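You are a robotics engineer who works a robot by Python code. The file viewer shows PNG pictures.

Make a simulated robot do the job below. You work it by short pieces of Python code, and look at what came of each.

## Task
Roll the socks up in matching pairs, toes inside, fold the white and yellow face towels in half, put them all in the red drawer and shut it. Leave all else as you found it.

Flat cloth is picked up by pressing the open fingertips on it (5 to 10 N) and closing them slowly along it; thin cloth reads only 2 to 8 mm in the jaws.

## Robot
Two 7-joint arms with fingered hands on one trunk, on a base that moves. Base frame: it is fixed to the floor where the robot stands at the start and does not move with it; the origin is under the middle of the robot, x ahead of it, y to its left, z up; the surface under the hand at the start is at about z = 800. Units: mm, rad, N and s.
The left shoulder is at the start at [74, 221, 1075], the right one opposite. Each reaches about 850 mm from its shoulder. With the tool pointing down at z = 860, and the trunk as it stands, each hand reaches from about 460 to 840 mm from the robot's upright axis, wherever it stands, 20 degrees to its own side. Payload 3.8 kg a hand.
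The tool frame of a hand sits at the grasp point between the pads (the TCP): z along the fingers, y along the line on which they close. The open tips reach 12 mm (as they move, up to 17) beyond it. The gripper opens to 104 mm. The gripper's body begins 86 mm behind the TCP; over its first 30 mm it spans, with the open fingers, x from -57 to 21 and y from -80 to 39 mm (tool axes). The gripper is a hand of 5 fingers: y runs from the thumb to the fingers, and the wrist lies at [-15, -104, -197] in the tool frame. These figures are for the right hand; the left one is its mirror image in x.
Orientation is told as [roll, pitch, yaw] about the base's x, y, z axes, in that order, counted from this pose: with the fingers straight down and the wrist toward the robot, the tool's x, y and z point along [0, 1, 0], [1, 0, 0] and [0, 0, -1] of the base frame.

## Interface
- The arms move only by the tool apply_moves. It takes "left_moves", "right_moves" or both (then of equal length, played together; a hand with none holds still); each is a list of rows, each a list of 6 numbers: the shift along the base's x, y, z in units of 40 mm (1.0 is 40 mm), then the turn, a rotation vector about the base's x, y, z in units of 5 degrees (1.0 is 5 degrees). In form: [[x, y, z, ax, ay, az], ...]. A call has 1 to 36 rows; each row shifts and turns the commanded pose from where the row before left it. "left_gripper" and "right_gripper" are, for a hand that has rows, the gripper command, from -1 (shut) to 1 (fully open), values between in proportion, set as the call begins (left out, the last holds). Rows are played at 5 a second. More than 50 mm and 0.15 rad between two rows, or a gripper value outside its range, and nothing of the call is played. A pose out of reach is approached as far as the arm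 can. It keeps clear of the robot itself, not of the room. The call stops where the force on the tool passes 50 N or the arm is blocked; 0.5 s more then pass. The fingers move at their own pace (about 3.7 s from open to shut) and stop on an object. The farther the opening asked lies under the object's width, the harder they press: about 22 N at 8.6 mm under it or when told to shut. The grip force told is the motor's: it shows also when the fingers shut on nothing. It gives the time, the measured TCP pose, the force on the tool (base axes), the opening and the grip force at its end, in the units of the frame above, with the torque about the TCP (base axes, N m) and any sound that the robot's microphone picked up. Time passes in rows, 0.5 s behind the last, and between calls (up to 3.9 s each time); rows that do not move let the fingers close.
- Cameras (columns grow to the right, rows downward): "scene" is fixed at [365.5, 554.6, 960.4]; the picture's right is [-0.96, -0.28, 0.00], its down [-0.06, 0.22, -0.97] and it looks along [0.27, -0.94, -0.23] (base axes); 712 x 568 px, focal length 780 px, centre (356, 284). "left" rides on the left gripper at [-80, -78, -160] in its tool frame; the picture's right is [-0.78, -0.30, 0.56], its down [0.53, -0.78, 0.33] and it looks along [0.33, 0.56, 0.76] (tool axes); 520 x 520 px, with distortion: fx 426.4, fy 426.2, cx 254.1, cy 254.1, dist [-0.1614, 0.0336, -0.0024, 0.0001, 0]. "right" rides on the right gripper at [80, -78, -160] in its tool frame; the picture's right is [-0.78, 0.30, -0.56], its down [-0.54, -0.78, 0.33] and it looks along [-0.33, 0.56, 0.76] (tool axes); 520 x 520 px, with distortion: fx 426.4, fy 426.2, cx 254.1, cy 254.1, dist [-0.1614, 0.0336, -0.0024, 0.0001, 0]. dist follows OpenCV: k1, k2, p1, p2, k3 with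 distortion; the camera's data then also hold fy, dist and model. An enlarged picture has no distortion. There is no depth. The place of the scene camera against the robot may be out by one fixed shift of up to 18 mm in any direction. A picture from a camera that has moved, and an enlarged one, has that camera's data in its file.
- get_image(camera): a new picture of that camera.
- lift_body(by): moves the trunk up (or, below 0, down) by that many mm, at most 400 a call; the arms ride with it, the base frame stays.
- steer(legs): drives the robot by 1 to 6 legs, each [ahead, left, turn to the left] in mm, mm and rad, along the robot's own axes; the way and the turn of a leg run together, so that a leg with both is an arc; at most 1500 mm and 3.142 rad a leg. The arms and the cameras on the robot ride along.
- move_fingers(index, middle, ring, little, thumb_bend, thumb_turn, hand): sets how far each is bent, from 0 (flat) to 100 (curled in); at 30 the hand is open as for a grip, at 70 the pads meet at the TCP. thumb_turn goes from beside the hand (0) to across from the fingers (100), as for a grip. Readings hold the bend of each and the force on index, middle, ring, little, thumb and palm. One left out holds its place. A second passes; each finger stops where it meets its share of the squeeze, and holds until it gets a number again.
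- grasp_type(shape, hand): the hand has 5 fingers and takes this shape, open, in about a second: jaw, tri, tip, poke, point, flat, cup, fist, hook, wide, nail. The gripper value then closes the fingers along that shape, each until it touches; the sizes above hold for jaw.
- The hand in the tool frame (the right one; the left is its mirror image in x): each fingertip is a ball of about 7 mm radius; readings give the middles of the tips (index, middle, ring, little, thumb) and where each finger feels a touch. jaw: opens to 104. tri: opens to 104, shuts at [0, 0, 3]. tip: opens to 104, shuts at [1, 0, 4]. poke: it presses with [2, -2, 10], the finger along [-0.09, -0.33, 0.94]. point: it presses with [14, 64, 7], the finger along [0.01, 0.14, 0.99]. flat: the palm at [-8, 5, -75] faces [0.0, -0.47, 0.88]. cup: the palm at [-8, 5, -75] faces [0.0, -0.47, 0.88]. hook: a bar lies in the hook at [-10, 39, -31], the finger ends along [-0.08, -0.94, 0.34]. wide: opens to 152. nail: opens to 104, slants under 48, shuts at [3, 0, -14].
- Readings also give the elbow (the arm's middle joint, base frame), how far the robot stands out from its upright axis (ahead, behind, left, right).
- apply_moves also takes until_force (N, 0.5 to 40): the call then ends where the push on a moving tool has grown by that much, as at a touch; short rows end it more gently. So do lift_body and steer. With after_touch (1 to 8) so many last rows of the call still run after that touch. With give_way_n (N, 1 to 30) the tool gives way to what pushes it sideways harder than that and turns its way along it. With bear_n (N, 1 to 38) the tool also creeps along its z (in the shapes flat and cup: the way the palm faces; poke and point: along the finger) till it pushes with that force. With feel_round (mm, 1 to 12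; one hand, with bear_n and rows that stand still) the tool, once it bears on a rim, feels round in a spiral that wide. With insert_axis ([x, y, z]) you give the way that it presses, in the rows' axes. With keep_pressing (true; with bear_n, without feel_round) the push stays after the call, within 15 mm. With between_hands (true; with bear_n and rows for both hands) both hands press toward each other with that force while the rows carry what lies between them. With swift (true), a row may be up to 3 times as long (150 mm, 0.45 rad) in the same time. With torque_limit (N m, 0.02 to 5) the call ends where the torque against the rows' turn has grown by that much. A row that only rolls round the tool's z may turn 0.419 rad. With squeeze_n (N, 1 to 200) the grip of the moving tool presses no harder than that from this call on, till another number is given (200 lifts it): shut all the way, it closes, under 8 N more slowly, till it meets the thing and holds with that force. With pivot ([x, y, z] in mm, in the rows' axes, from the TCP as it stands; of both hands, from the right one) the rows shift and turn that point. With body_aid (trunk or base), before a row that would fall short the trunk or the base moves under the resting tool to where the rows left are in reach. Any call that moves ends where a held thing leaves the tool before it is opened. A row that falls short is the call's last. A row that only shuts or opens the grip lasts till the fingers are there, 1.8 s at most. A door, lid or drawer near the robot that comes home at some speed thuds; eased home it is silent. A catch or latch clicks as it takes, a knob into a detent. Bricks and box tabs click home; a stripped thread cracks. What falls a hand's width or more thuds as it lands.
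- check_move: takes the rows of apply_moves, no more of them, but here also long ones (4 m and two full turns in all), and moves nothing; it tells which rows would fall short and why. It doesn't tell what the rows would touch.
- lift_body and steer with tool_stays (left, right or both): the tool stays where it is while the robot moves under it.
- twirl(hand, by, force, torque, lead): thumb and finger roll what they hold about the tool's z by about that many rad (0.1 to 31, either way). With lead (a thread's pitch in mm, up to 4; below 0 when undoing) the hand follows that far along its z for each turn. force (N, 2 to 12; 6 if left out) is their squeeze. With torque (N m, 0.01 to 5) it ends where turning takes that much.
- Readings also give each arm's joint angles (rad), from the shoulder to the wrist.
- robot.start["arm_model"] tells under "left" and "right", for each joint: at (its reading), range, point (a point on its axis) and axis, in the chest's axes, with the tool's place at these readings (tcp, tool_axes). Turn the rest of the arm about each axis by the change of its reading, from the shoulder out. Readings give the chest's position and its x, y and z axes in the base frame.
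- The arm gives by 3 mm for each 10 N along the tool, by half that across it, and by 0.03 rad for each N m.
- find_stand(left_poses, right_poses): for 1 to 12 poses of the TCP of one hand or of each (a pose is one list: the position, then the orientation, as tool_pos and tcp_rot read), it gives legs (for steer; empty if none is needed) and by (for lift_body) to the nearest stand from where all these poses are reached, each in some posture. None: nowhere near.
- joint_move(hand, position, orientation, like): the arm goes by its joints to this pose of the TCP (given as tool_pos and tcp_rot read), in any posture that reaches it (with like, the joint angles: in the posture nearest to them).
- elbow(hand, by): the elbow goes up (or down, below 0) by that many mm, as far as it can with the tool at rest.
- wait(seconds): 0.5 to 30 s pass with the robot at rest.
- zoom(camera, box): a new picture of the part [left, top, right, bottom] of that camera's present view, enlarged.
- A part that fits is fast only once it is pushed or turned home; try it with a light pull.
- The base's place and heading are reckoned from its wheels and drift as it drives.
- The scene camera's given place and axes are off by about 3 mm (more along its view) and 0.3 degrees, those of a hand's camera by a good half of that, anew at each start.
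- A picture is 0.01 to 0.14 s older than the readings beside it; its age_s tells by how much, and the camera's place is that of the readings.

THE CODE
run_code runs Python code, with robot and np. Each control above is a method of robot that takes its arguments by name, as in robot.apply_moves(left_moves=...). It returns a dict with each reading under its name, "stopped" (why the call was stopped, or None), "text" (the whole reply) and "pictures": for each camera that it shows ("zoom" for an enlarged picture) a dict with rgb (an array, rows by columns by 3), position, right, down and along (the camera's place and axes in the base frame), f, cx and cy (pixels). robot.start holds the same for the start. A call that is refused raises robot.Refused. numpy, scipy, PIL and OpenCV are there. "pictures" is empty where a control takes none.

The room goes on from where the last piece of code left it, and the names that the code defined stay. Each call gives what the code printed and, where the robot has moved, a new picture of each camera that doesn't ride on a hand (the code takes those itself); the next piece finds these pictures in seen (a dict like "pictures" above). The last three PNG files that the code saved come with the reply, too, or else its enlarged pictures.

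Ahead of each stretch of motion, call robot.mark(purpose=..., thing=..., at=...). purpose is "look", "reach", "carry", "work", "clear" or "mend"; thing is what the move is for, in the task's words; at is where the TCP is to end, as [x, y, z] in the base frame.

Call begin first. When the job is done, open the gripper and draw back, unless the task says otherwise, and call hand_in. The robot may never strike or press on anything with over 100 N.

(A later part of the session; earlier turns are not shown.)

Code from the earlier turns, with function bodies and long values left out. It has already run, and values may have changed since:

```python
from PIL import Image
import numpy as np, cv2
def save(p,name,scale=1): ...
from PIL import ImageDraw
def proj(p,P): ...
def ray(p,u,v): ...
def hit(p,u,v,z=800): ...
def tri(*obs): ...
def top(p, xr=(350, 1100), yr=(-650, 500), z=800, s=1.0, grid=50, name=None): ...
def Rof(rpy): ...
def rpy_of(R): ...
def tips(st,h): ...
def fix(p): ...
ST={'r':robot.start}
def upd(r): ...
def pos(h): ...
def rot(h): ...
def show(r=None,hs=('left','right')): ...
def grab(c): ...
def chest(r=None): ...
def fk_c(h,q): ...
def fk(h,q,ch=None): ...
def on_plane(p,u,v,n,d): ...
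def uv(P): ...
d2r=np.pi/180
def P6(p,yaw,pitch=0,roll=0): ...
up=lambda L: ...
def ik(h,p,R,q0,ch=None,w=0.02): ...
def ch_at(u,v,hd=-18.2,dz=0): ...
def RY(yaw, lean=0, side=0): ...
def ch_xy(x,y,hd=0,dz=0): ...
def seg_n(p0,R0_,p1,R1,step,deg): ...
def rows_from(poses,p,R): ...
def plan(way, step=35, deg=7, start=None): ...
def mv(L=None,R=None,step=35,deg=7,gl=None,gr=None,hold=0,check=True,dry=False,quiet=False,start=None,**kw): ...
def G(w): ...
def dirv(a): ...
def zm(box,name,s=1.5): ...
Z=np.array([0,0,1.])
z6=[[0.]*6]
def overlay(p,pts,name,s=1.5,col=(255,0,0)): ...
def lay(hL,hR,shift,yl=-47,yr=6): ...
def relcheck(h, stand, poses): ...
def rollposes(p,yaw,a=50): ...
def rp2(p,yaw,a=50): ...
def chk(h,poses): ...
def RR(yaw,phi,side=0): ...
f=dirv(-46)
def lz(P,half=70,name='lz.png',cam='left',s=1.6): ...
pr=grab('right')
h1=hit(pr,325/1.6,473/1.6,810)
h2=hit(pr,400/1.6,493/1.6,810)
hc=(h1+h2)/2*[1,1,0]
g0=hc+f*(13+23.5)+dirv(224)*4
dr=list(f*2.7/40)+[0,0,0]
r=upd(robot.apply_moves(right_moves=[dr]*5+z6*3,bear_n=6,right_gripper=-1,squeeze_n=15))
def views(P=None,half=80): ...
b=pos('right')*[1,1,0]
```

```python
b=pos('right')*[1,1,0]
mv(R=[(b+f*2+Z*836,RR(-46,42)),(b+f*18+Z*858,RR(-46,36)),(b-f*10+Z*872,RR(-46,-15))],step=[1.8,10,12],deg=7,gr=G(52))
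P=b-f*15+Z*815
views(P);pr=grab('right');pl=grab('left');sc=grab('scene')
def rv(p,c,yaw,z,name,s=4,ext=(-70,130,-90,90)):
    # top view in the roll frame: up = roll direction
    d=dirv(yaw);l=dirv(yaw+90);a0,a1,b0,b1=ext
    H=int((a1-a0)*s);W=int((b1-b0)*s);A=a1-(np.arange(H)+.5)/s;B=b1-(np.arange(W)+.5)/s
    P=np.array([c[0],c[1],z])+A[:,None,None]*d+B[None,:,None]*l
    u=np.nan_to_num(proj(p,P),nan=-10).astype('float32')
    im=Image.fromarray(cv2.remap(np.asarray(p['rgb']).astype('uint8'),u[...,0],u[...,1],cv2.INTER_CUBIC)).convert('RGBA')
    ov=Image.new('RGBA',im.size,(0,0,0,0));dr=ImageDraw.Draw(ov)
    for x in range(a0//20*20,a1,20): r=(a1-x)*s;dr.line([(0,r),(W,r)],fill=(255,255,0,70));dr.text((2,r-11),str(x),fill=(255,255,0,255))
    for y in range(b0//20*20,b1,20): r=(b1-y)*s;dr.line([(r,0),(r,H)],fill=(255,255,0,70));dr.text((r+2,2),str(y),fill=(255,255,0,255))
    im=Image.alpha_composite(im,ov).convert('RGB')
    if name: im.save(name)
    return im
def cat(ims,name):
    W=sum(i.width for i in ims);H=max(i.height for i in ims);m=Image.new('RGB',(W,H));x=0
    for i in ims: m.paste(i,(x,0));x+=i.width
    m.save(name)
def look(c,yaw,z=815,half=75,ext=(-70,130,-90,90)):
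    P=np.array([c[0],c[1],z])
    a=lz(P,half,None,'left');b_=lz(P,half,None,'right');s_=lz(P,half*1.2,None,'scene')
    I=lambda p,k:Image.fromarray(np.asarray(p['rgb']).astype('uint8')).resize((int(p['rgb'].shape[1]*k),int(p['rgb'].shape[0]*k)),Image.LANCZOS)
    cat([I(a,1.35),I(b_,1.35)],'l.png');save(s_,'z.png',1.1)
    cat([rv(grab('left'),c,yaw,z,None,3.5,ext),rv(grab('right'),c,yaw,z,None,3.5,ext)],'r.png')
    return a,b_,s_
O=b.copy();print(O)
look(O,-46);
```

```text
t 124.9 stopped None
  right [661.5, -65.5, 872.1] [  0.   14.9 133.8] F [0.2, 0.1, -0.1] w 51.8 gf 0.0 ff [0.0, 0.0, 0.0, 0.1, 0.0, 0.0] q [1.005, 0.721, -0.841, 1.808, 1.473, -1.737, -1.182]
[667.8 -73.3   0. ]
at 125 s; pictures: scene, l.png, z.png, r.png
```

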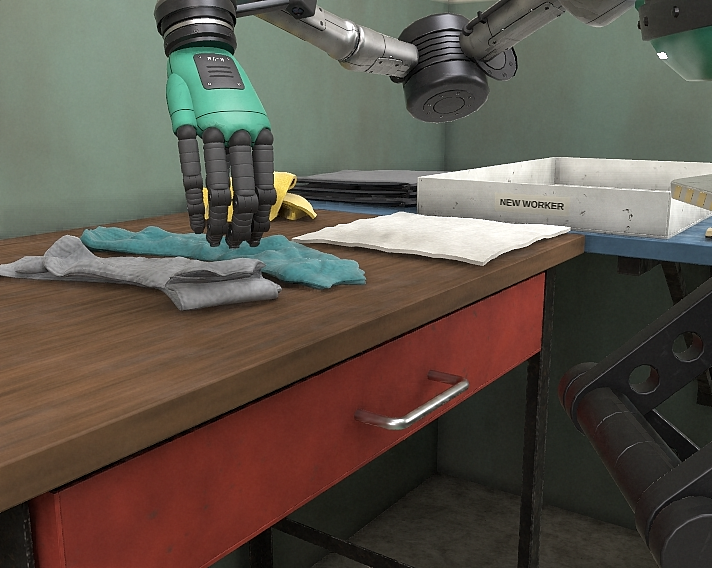

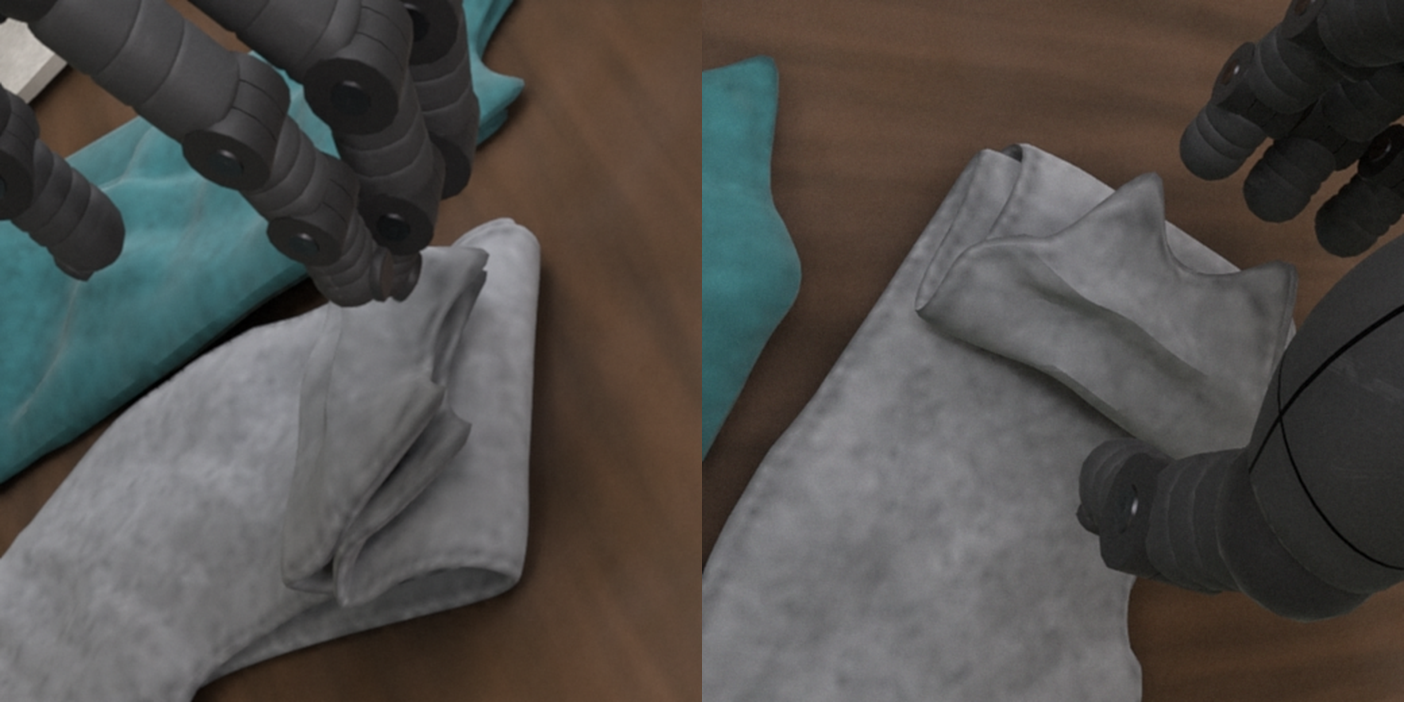

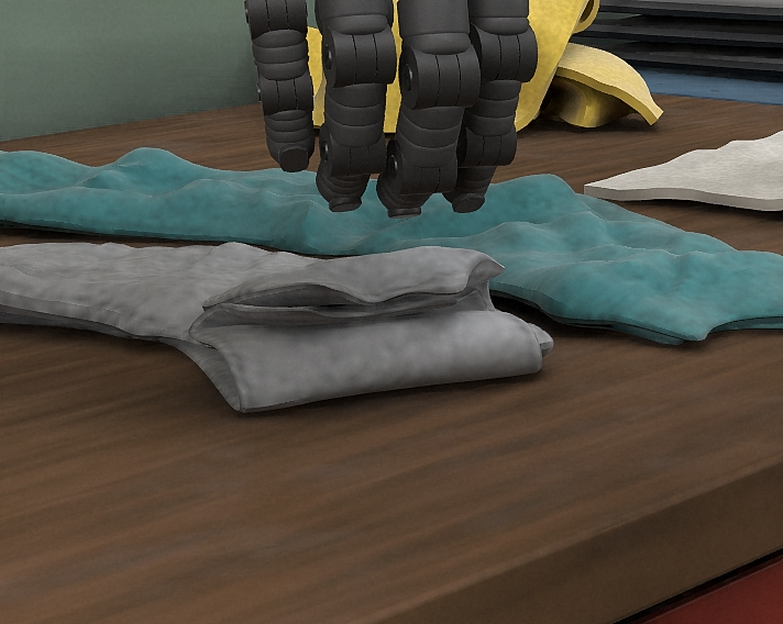

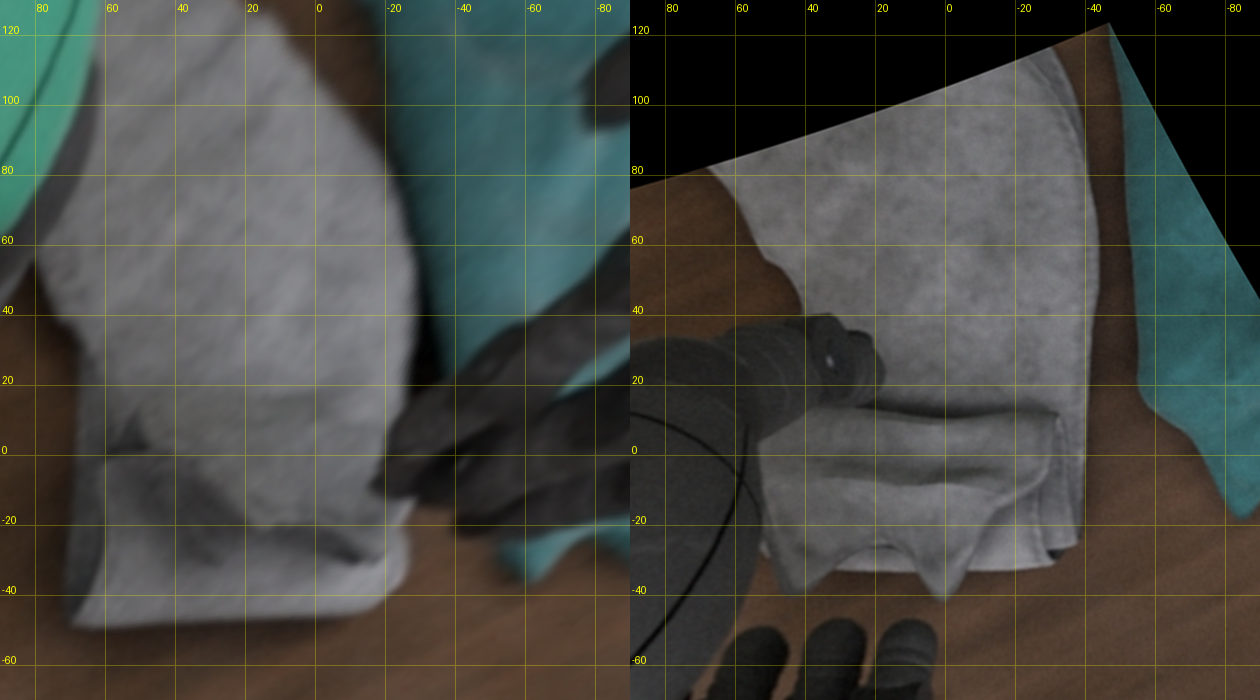

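```python
def tp(O,yaw,T,phi,gap,lat=0):
    # TCP pose from thumb tip (x,z) in the roll frame
    d=dirv(yaw);l=dirv(yaw+90);c,s=np.cos(phi*d2r),np.sin(phi*d2r);h=gap/2+7.7
    x=T[0]-h*c+3*s;z=T[1]+h*s+3*c
    return (np.array([O[0],O[1],0.])+d*x+l*lat+Z*z,RR(yaw,phi))
def fp(O,yaw,F,phi,gap,lat=0):
    dd=gap+15.4;return tp(O,yaw,(F[0]+dd*np.cos(phi*d2r),F[1]-dd*np.sin(phi*d2r)),phi,gap,lat)
def play(poses,h='right',g=None,hold=0,check=True,**kw):
    rows=rows_from(poses,pos(h),rot(h))+[[0.]*6]*hold
    if check:
        t=robot.check_move(**{h+'_moves':rows})['text']
        if 'every row is in reach' not in t: raise RuntimeError(t.split('\n')[0])
    if g is not None: kw[h+'_gripper']=G(g)
    r=upd(robot.apply_moves(**{h+'_moves':rows},**kw));show(r,[h]);return r
def rtips(O,yaw,h='right'):
    T=tips(ST['r'],h)-np.array([O[0],O[1],0]);return np.stack([T@dirv(yaw),T@dirv(yaw+90),T[:,2]],1).round(1)
mv(R=[fp(O,-46,(-50,826),-23,52,3),fp(O,-46,(-47,808.5),-23,52,3)],step=[12,6],deg=5)
print(rtips(O,-46))
B=[((16,833),-24.5,46.4),((16,832),-24,40.8),((16,831),-19,35.2),((16,830),-12,29.6),((17,829),-4,24),((18,828),4,18.4),((19,827),10,15)]
play([tp(O,-46,T,ph,g,3) for T,ph,g in B],g=15,hold=1,squeeze_n=8)
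print(rtips(O,-46))
look(O,-46,820);
```

```text
t 126.5 stopped None
  right [658.5, -59.3, 824.9] [1.000e-01 2.310e+01 1.342e+02] F [0.3, -0.3, -0.2] w 51.8 gf 0.0 ff [0.0, 0.0, 0.0, 0.1, 0.0, 0.0] q [0.977, 0.688, -0.956, 1.827, 1.279, -1.684, -1.15]
[[-45.4  -3.4 808.2]
 [-45.2  14.  808. ]
 [-46.6  31.1 811. ]
 [-53.3  44.8 822.3]
 [ 16.3   2.7 836.1]]
t 128.7 stopped None
  right [673.6, -73.9, 832.5] [  0.  -10.  133.9] F [0.4, -0.1, -0.3] w 13.5 gf 0.6 ff [0.0, 0.0, 0.1, 0.1, 0.0, 0.0] q [0.878, 0.698, -0.723, 1.475, 1.768, -1.702, -1.513]
[[ -9.6  -2.7 831.3]
 [ -6.2  14.8 831.1]
 [ -1.8  31.  832.5]
 [ -1.2  46.4 847. ]
 [ 17.4   3.3 828.2]]
at 129 s; pictures: scene, l.png, z.png, r.png
```

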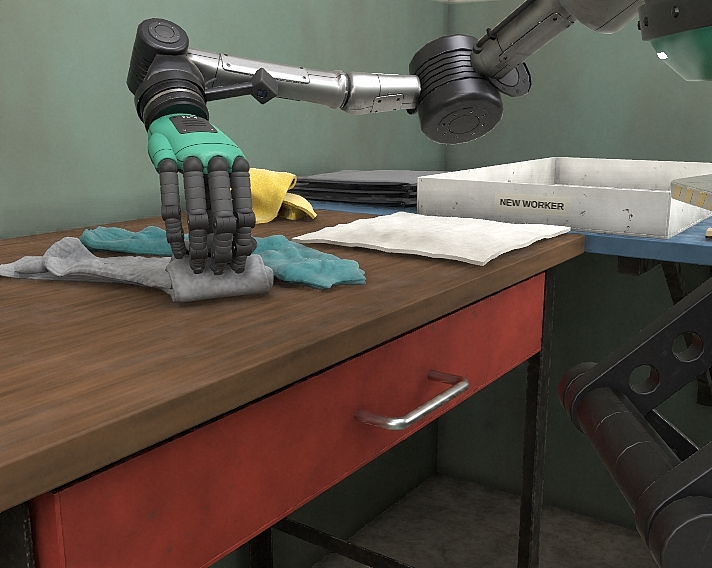

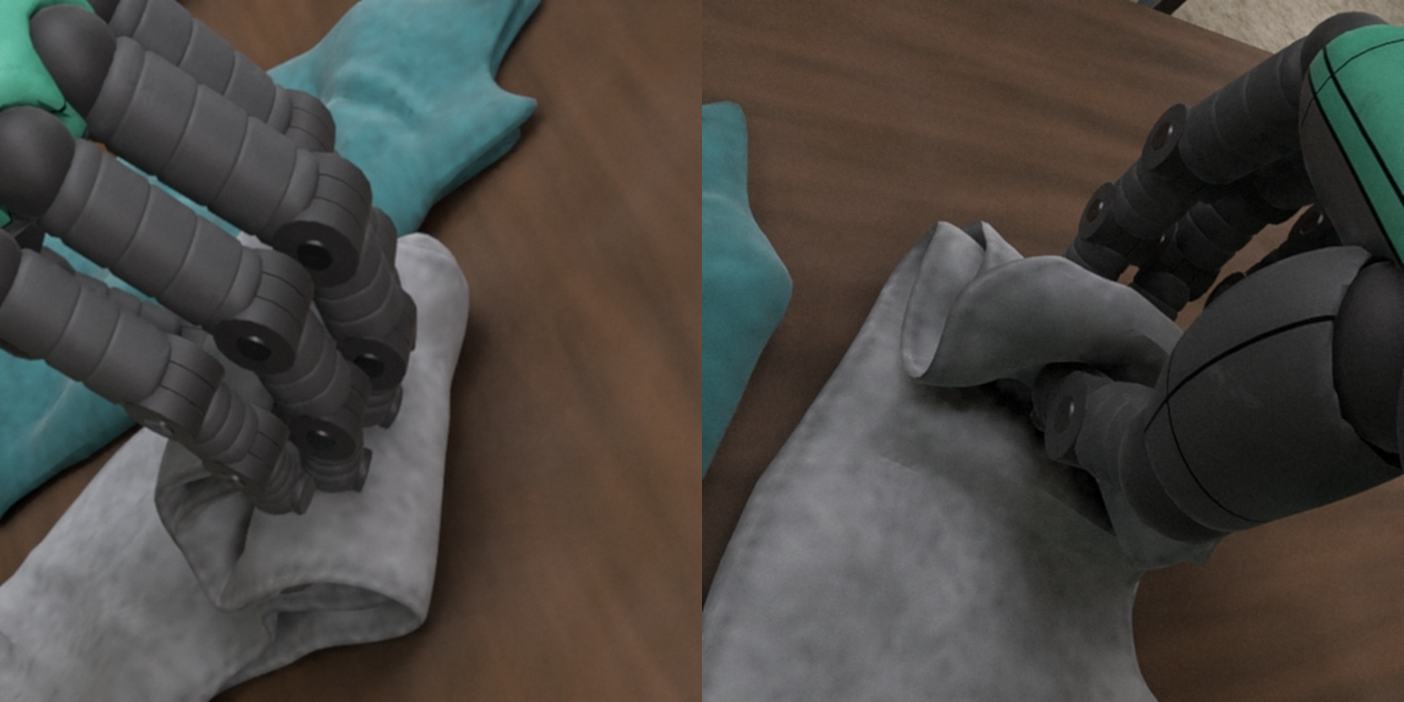

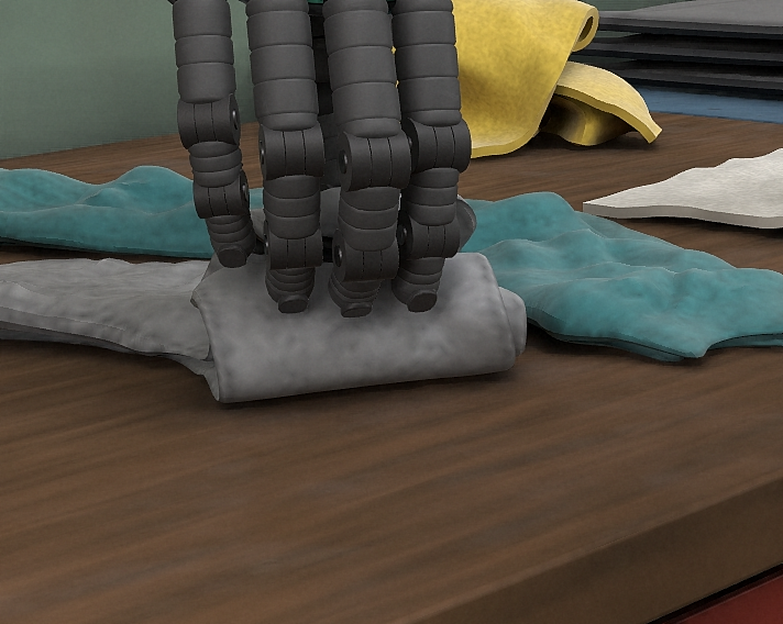

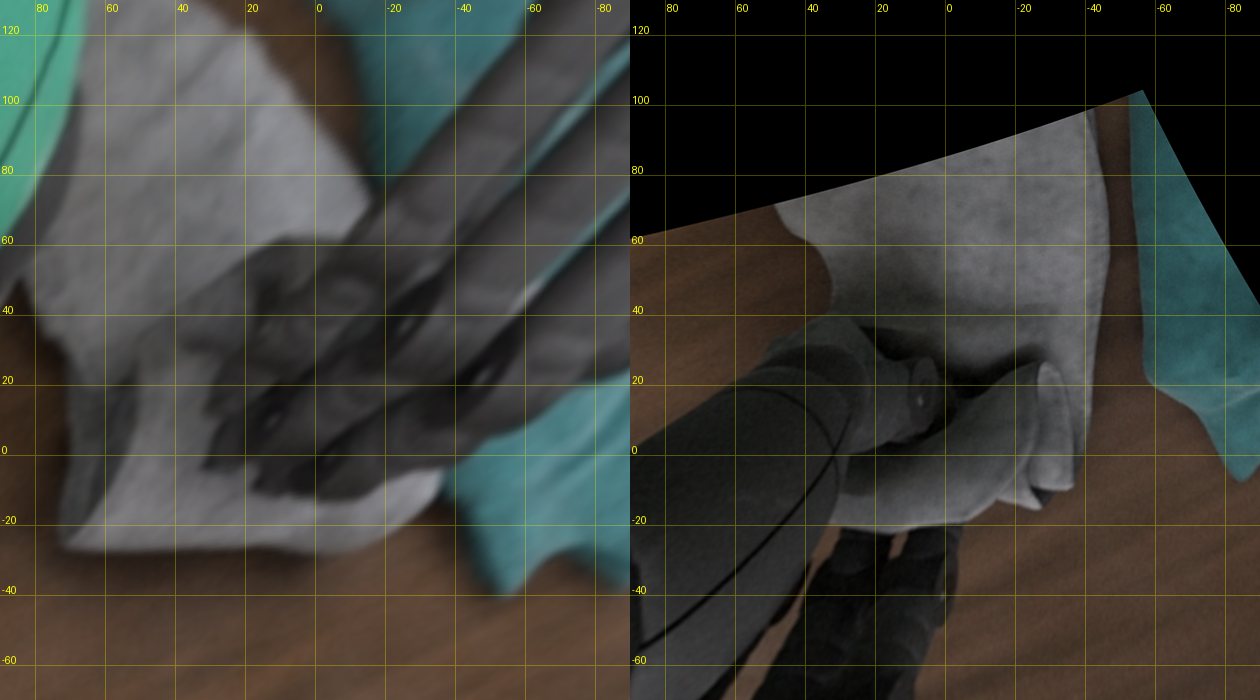

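```python
mv(R=[fp(O,-46,(-7,838),8,24,3),fp(O,-46,(-12,862),4,32,3),fp(O,-46,(-45,866),-8,32,3)],step=[4,12,14],deg=6,gr=G(32))
print(rtips(O,-46))
a_,b_,s_=look(O,-46,820);
```

```text
t 131.1 stopped None
  right [653.7, -55.4, 872.1] [  0.2   7.8 134.2] F [0.7, -0.5, -0.2] w 31.6 gf 0.1 ff [0.0, 0.1, 0.0, 0.0, 0.0, 0.0] q [0.991, 0.723, -0.826, 1.768, 1.58, -1.702, -1.216]
[[-45.2  -4.  865. ]
 [-45.2  12.5 864.5]
 [-45.6  29.8 867.3]
 [-50.7  43.6 880.8]
 [  1.1   2.6 872. ]]
at 131 s; pictures: scene, l.png, z.png, r.png
```

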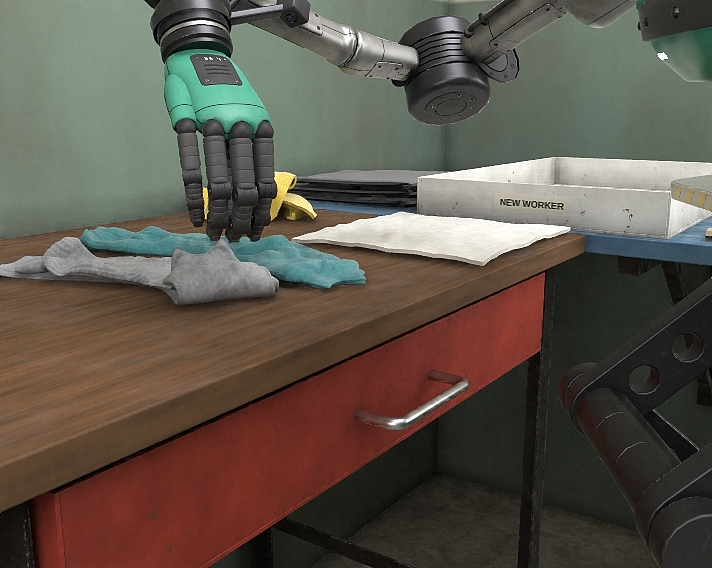

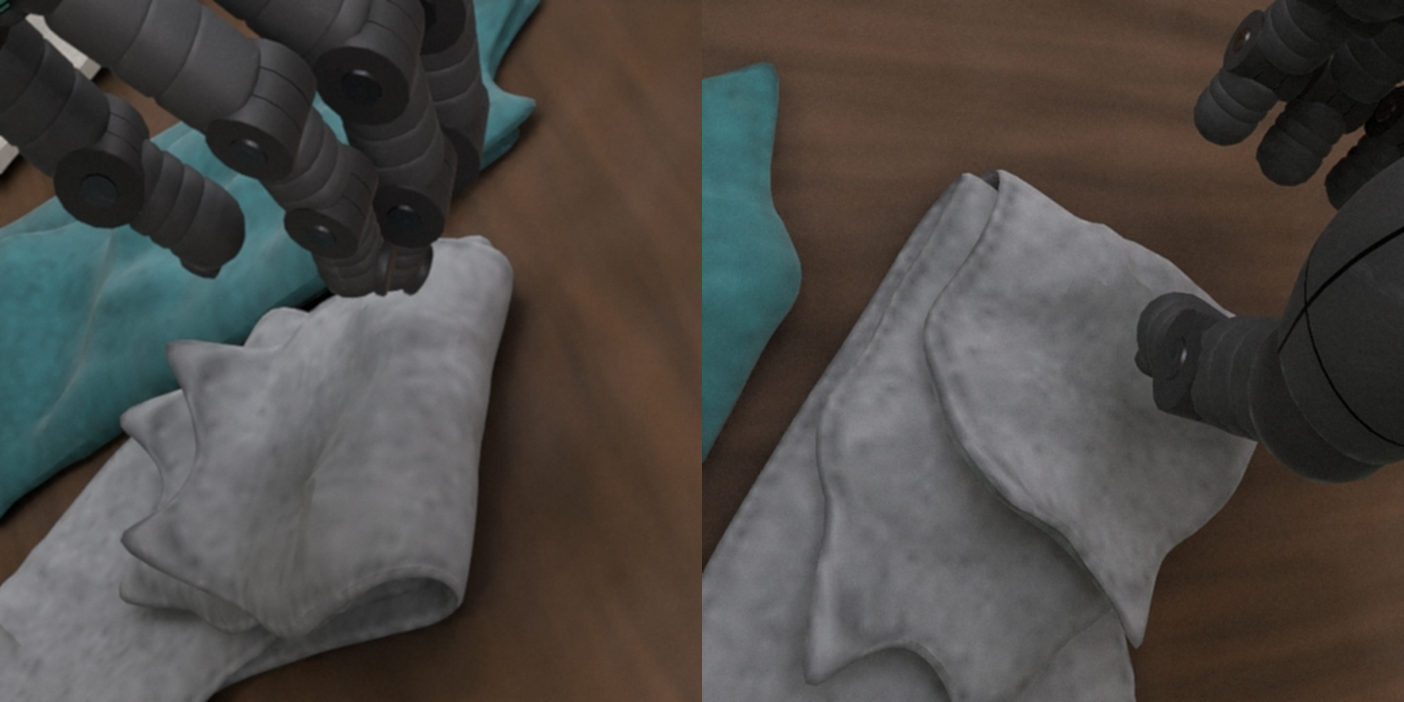

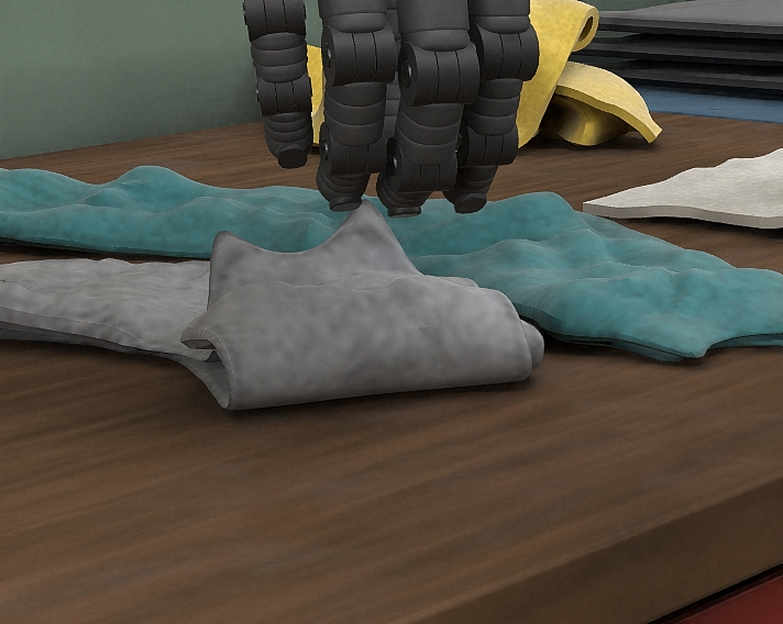

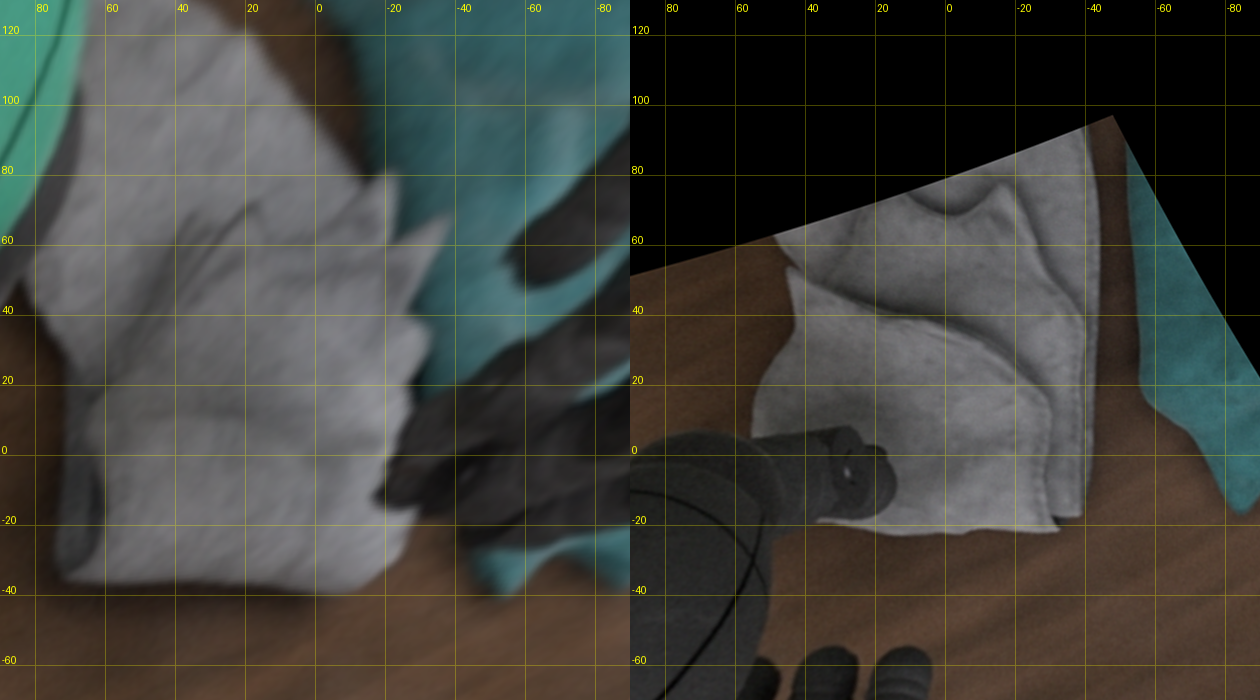

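```python
def rf(X,O=None,yaw=-46):
    O=globals()['O'] if O is None else O
    T=np.asarray(X)-np.array([O[0],O[1],0]);return np.array([T@dirv(yaw),T@dirv(yaw+90),T[2]]).round(1)
k=1.35
def t2(a,b): X,e=tri((a_,a[0]/k,a[1]/k),(b_,(b[0]-702)/k,b[1]/k));return rf(X),round(e[0],1)
def t3(a,s): X,e=tri((a_,a[0]/k,a[1]/k),(s_,s[0]/1.1,s[1]/1.1));return rf(X),round(e[0],1)
print('inner right horn',t2((124,417),(810,680)))
print('outer left horn',t2((124,543),(1138,642)),t3((124,543),(218,235)))
print('outer right horn',t3((170,345),(368,202)))
print('inner right shoulder',t2((272,312),(828,400)))
print('fold right',t2((478,240),(968,177)))
z=lz(np.array([O[0],O[1],820])+f*55,45,'a.png','left',2)
z=lz(np.array([O[0],O[1],820])+f*55,45,'b.png','right',2)
```

```text
inner right horn (array([ 77.3, -17.7, 821.9]), 0.6)
outer left horn (array([ 51.4,  36.6, 834.4]), 0.3) (array([ 48.7,  37.4, 837.1]), 1.5)
outer right horn (array([ 34.6,  -4.1, 845.6]), 1.6)
inner right shoulder (array([ 36. , -38. , 815.2]), 1.4)
fold right (array([-19.5, -35.8, 809.2]), 0.5)
at 131 s; pictures: a.png, b.png
```

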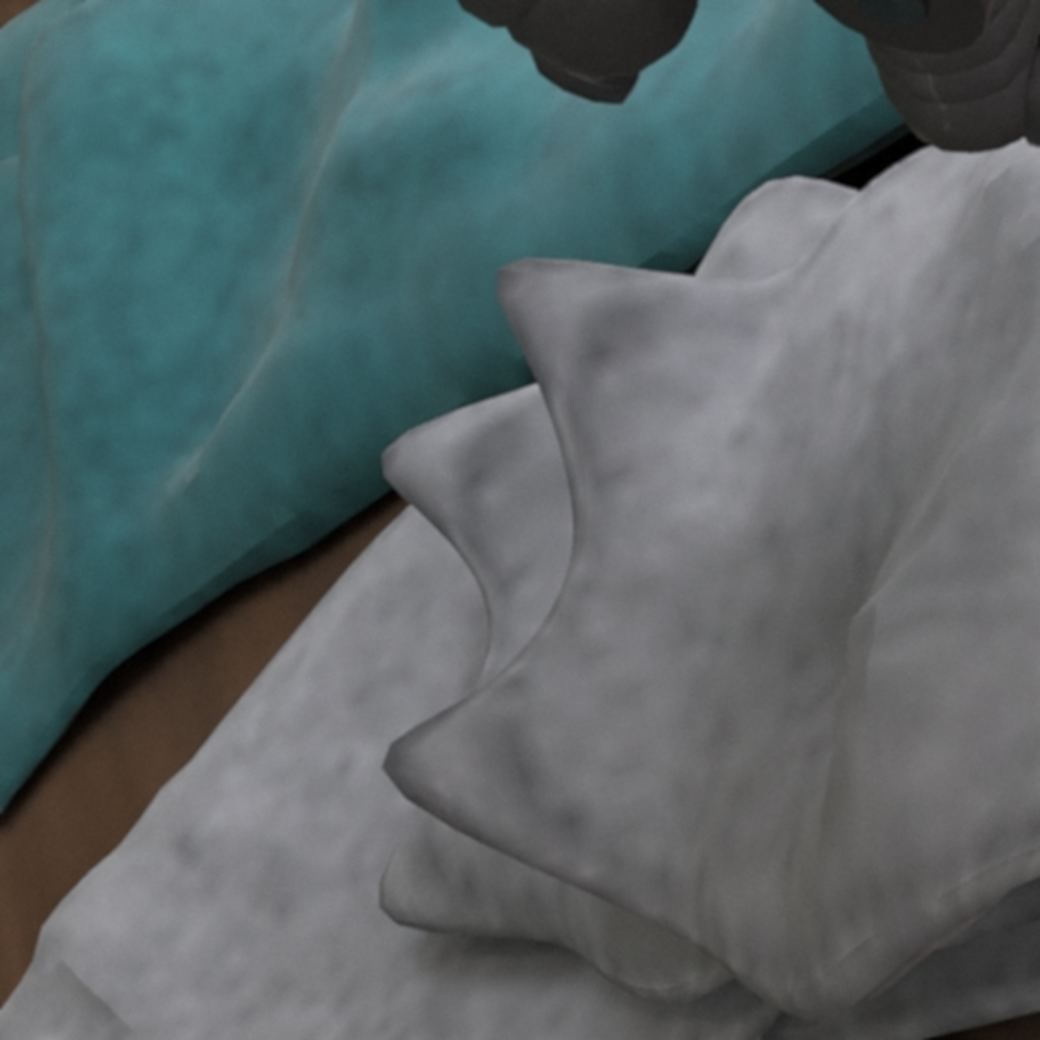

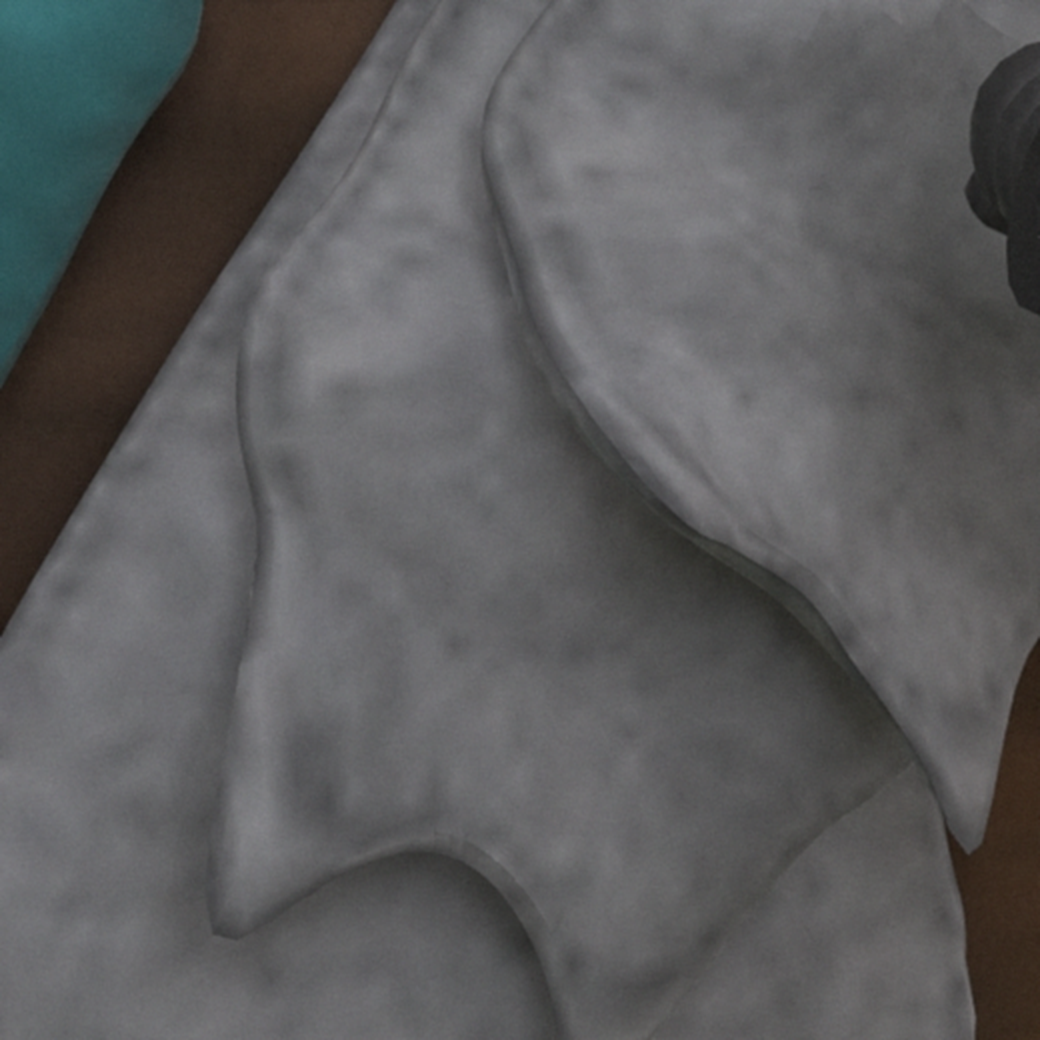

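```python
robot.mark(purpose='mend',thing='toes of the grey socks',at=list(O+f*32+Z*832))
mv(R=[tp(O,-46,(70,868),10,58,5),tp(O,-46,(88,840),20,58,5),tp(O,-46,(88,818.5),21,58,5)],step=[16,9,7],deg=5,gr=G(58))
print(rtips(O,-46))
ps=[]
for k in range(1,12):
    g=max(0,58-5.6*k);u=min(1,k/10.4)
    ps.append(tp(O,-46,(88-50*u,818.5+7*u**2),21-6*u,g,5))
play(ps,g=0,hold=2,squeeze_n=12)
print(rtips(O,-46))
a_,b_,s_=look(O+f*20,-46,825);
```

```text
t 133.8 stopped None
  right [710.3, -109.3, 834.2] [  0.  -20.8 133.9] F [0.5, -0.1, 0.0] w 57.0 gf 0.1 ff [0.0, 0.0, 0.0, 0.0, 0.0, 0.1] q [0.958, 0.639, -0.686, 1.115, 1.881, -1.859, -1.723]
[[ 21.6  -0.9 842.6]
 [ 20.7  16.8 843.5]
 [ 21.3  33.2 845.4]
 [ 23.4  48.6 858.5]
 [ 89.1   5.7 818.4]]
t 136.7 stopped None
  right [693.0, -92.0, 830.7] [  0.  -15.1 133.9] F [0.6, 0.0, -0.1] w 0.0 gf 11.4 ff [0.0, 0.0, 0.0, 0.0, 0.0, 0.1] q [0.906, 0.674, -0.698, 1.306, 1.826, -1.773, -1.623]
[[ 27.   -2.9 826.9]
 [ 27.7  16.6 826.5]
 [ 31.5  33.5 831.2]
 [ 32.2  48.6 842.4]
 [ 38.    5.4 823.5]]
at 137 s; pictures: scene, l.png, z.png, r.png
```

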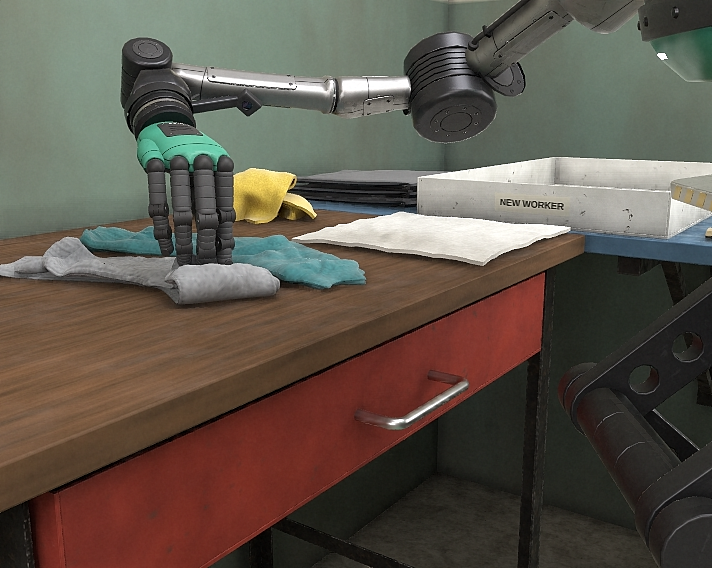

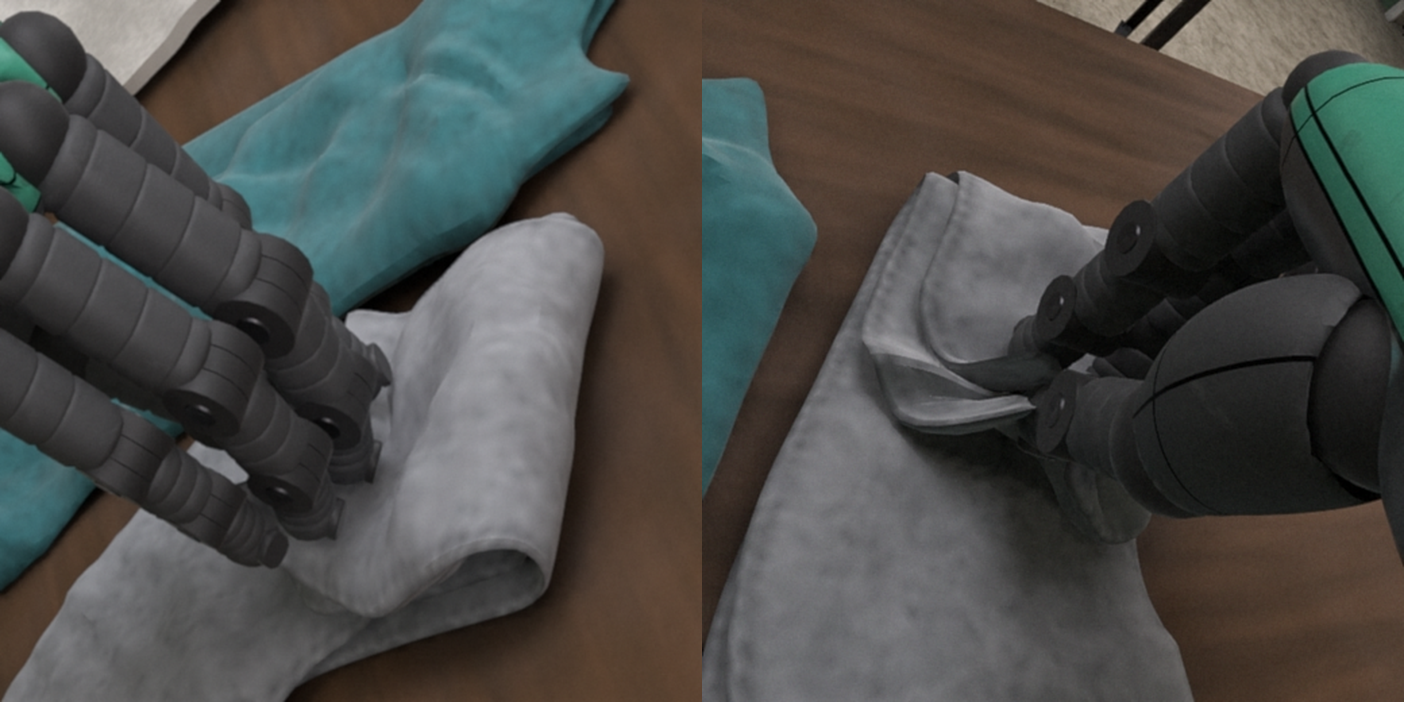

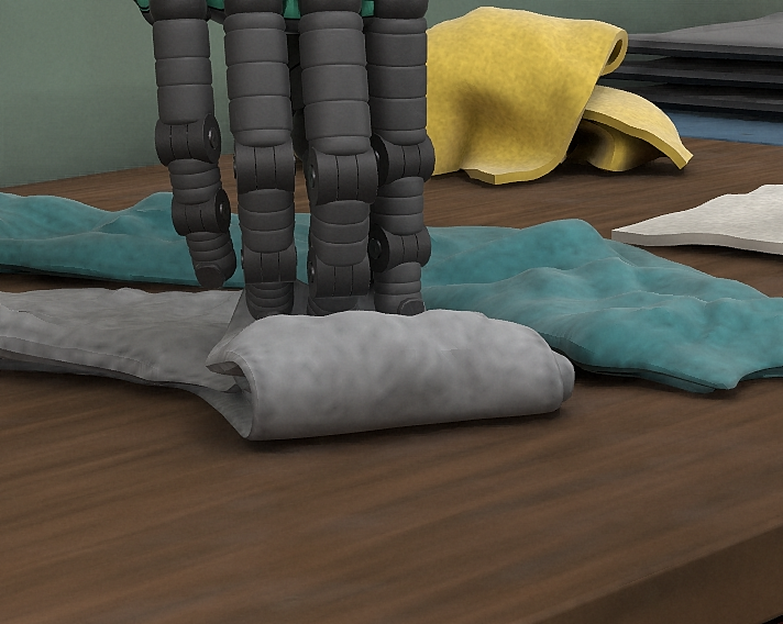

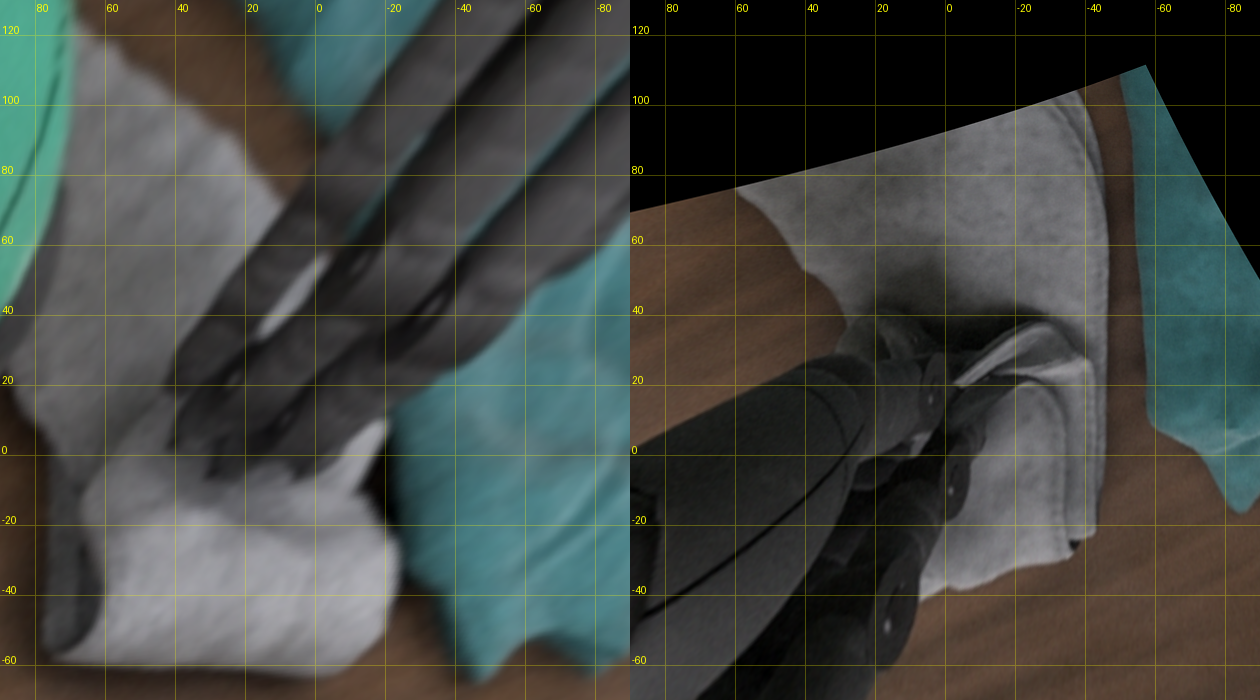

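```python
def rp(x,z,phi,lat=5,yaw=-46,O_=None):
    o=O if O_ is None else O_
    return (np.array([o[0],o[1],0.])+dirv(yaw)*x+dirv(yaw+90)*lat+Z*z,RR(yaw,phi))
mv(R=[rp(15,856,15),rp(-30,862,15),rp(-56,852,20),rp(-38,844,34),rp(-24,831,42)],step=[11,13,11,9,7],deg=5,hold=1)
a_,b_,s_=look(O-f*30,-46,820);
```

```text
t 140.5 stopped None
  right [654.1, -52.8, 831.2] [-1.000e-01 -4.190e+01  1.343e+02] F [0.1, 0.1, 0.7] w 0.0 gf 12.3 ff [0.0, 0.0, 0.1, 0.0, 0.0, 0.0] q [0.813, 0.539, -0.628, 1.093, 2.11, -1.859, -1.71]
at 140 s; pictures: scene, l.png, z.png, r.png
```

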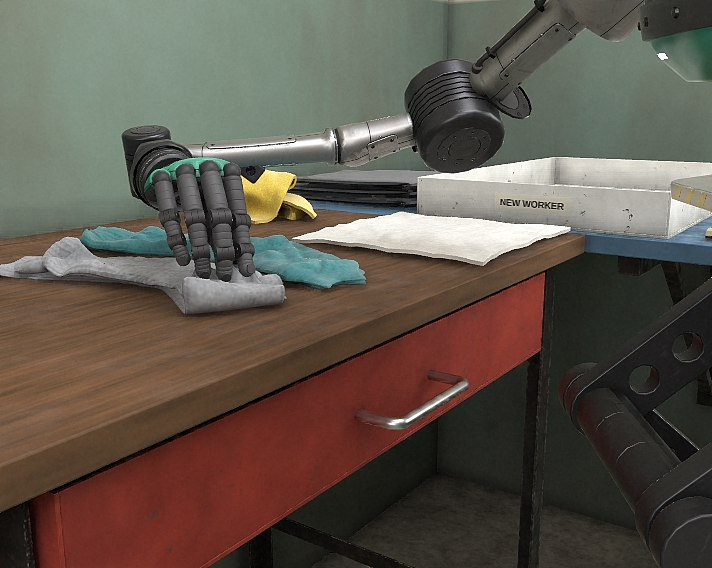

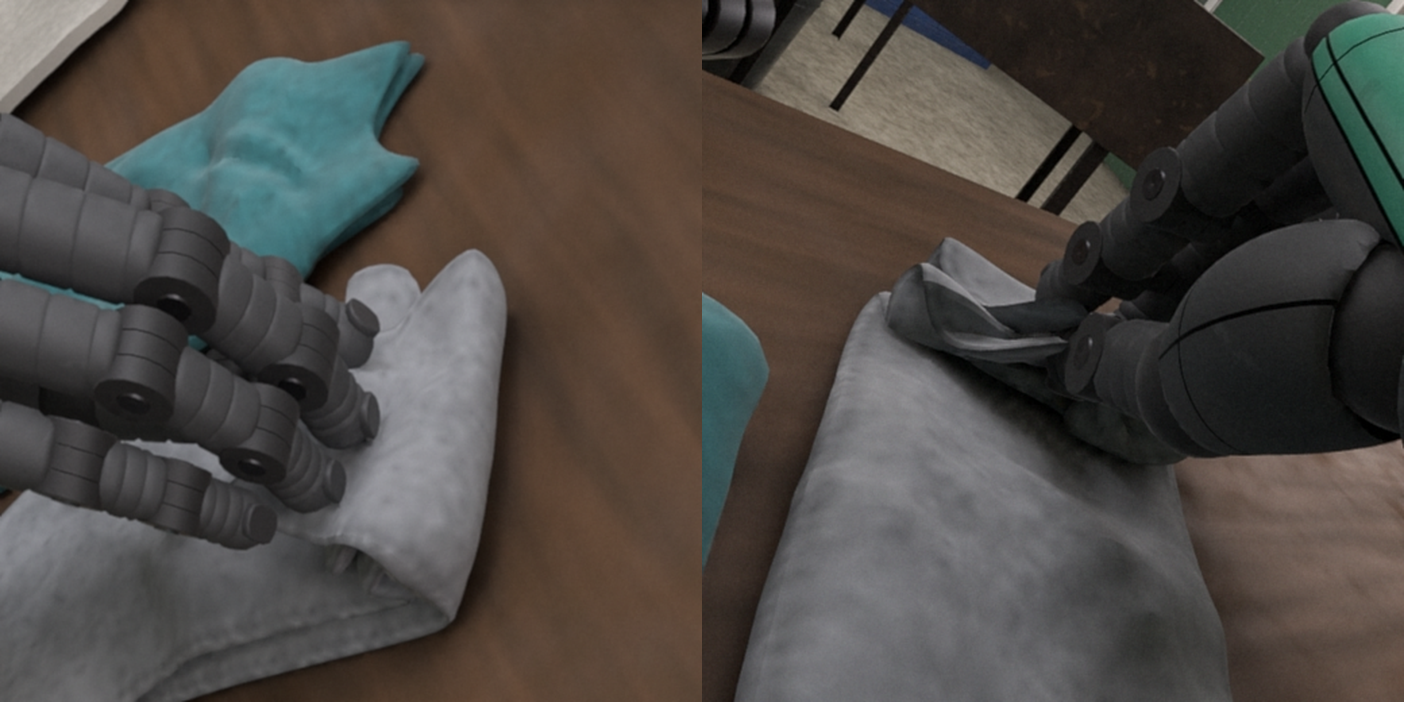

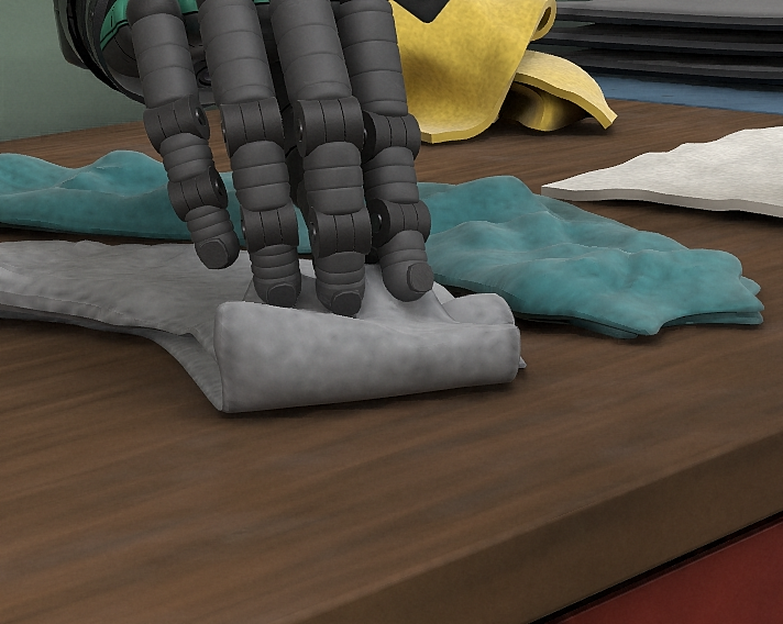

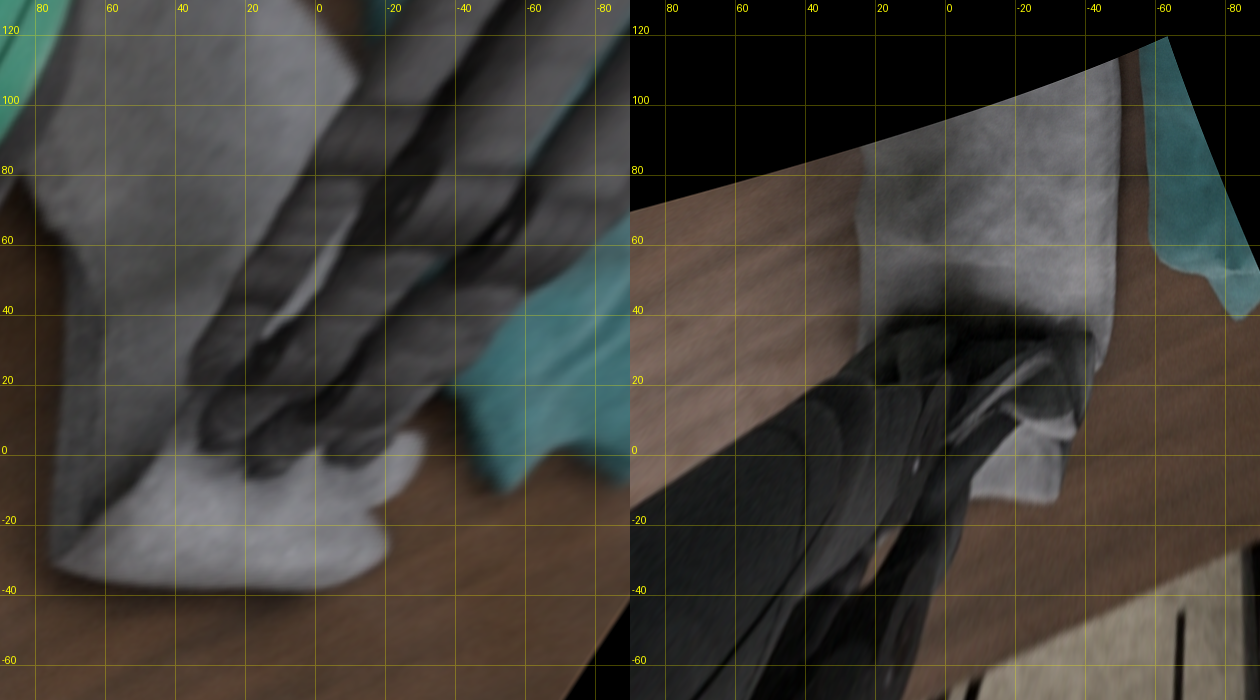

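```python
robot.mark(purpose='work',thing='grey socks',at=list(O-f*40+Z*815))
mv(R=[rp(-12,828,42)],step=6,quiet=True)
mv(R=[rp(-9,833,42),rp(12,842,40),rp(16,866,22),rp(-30,870,-3)],step=[1.8,8,12,14],deg=7,gr=G(34))
a_,b_,s_=look(O-f*30,-46,818);
```

```text
t 144.7 stopped None
  right [650.9, -47.3, 869.7] [  0.    3.1 134. ] F [0.7, 0.1, -0.3] w 34.0 gf 0.1 ff [0.0, 0.0, 0.1, 0.0, 0.0, 0.1] q [0.977, 0.716, -0.813, 1.733, 1.639, -1.677, -1.244]
at 145 s; pictures: scene, l.png, z.png, r.png
```

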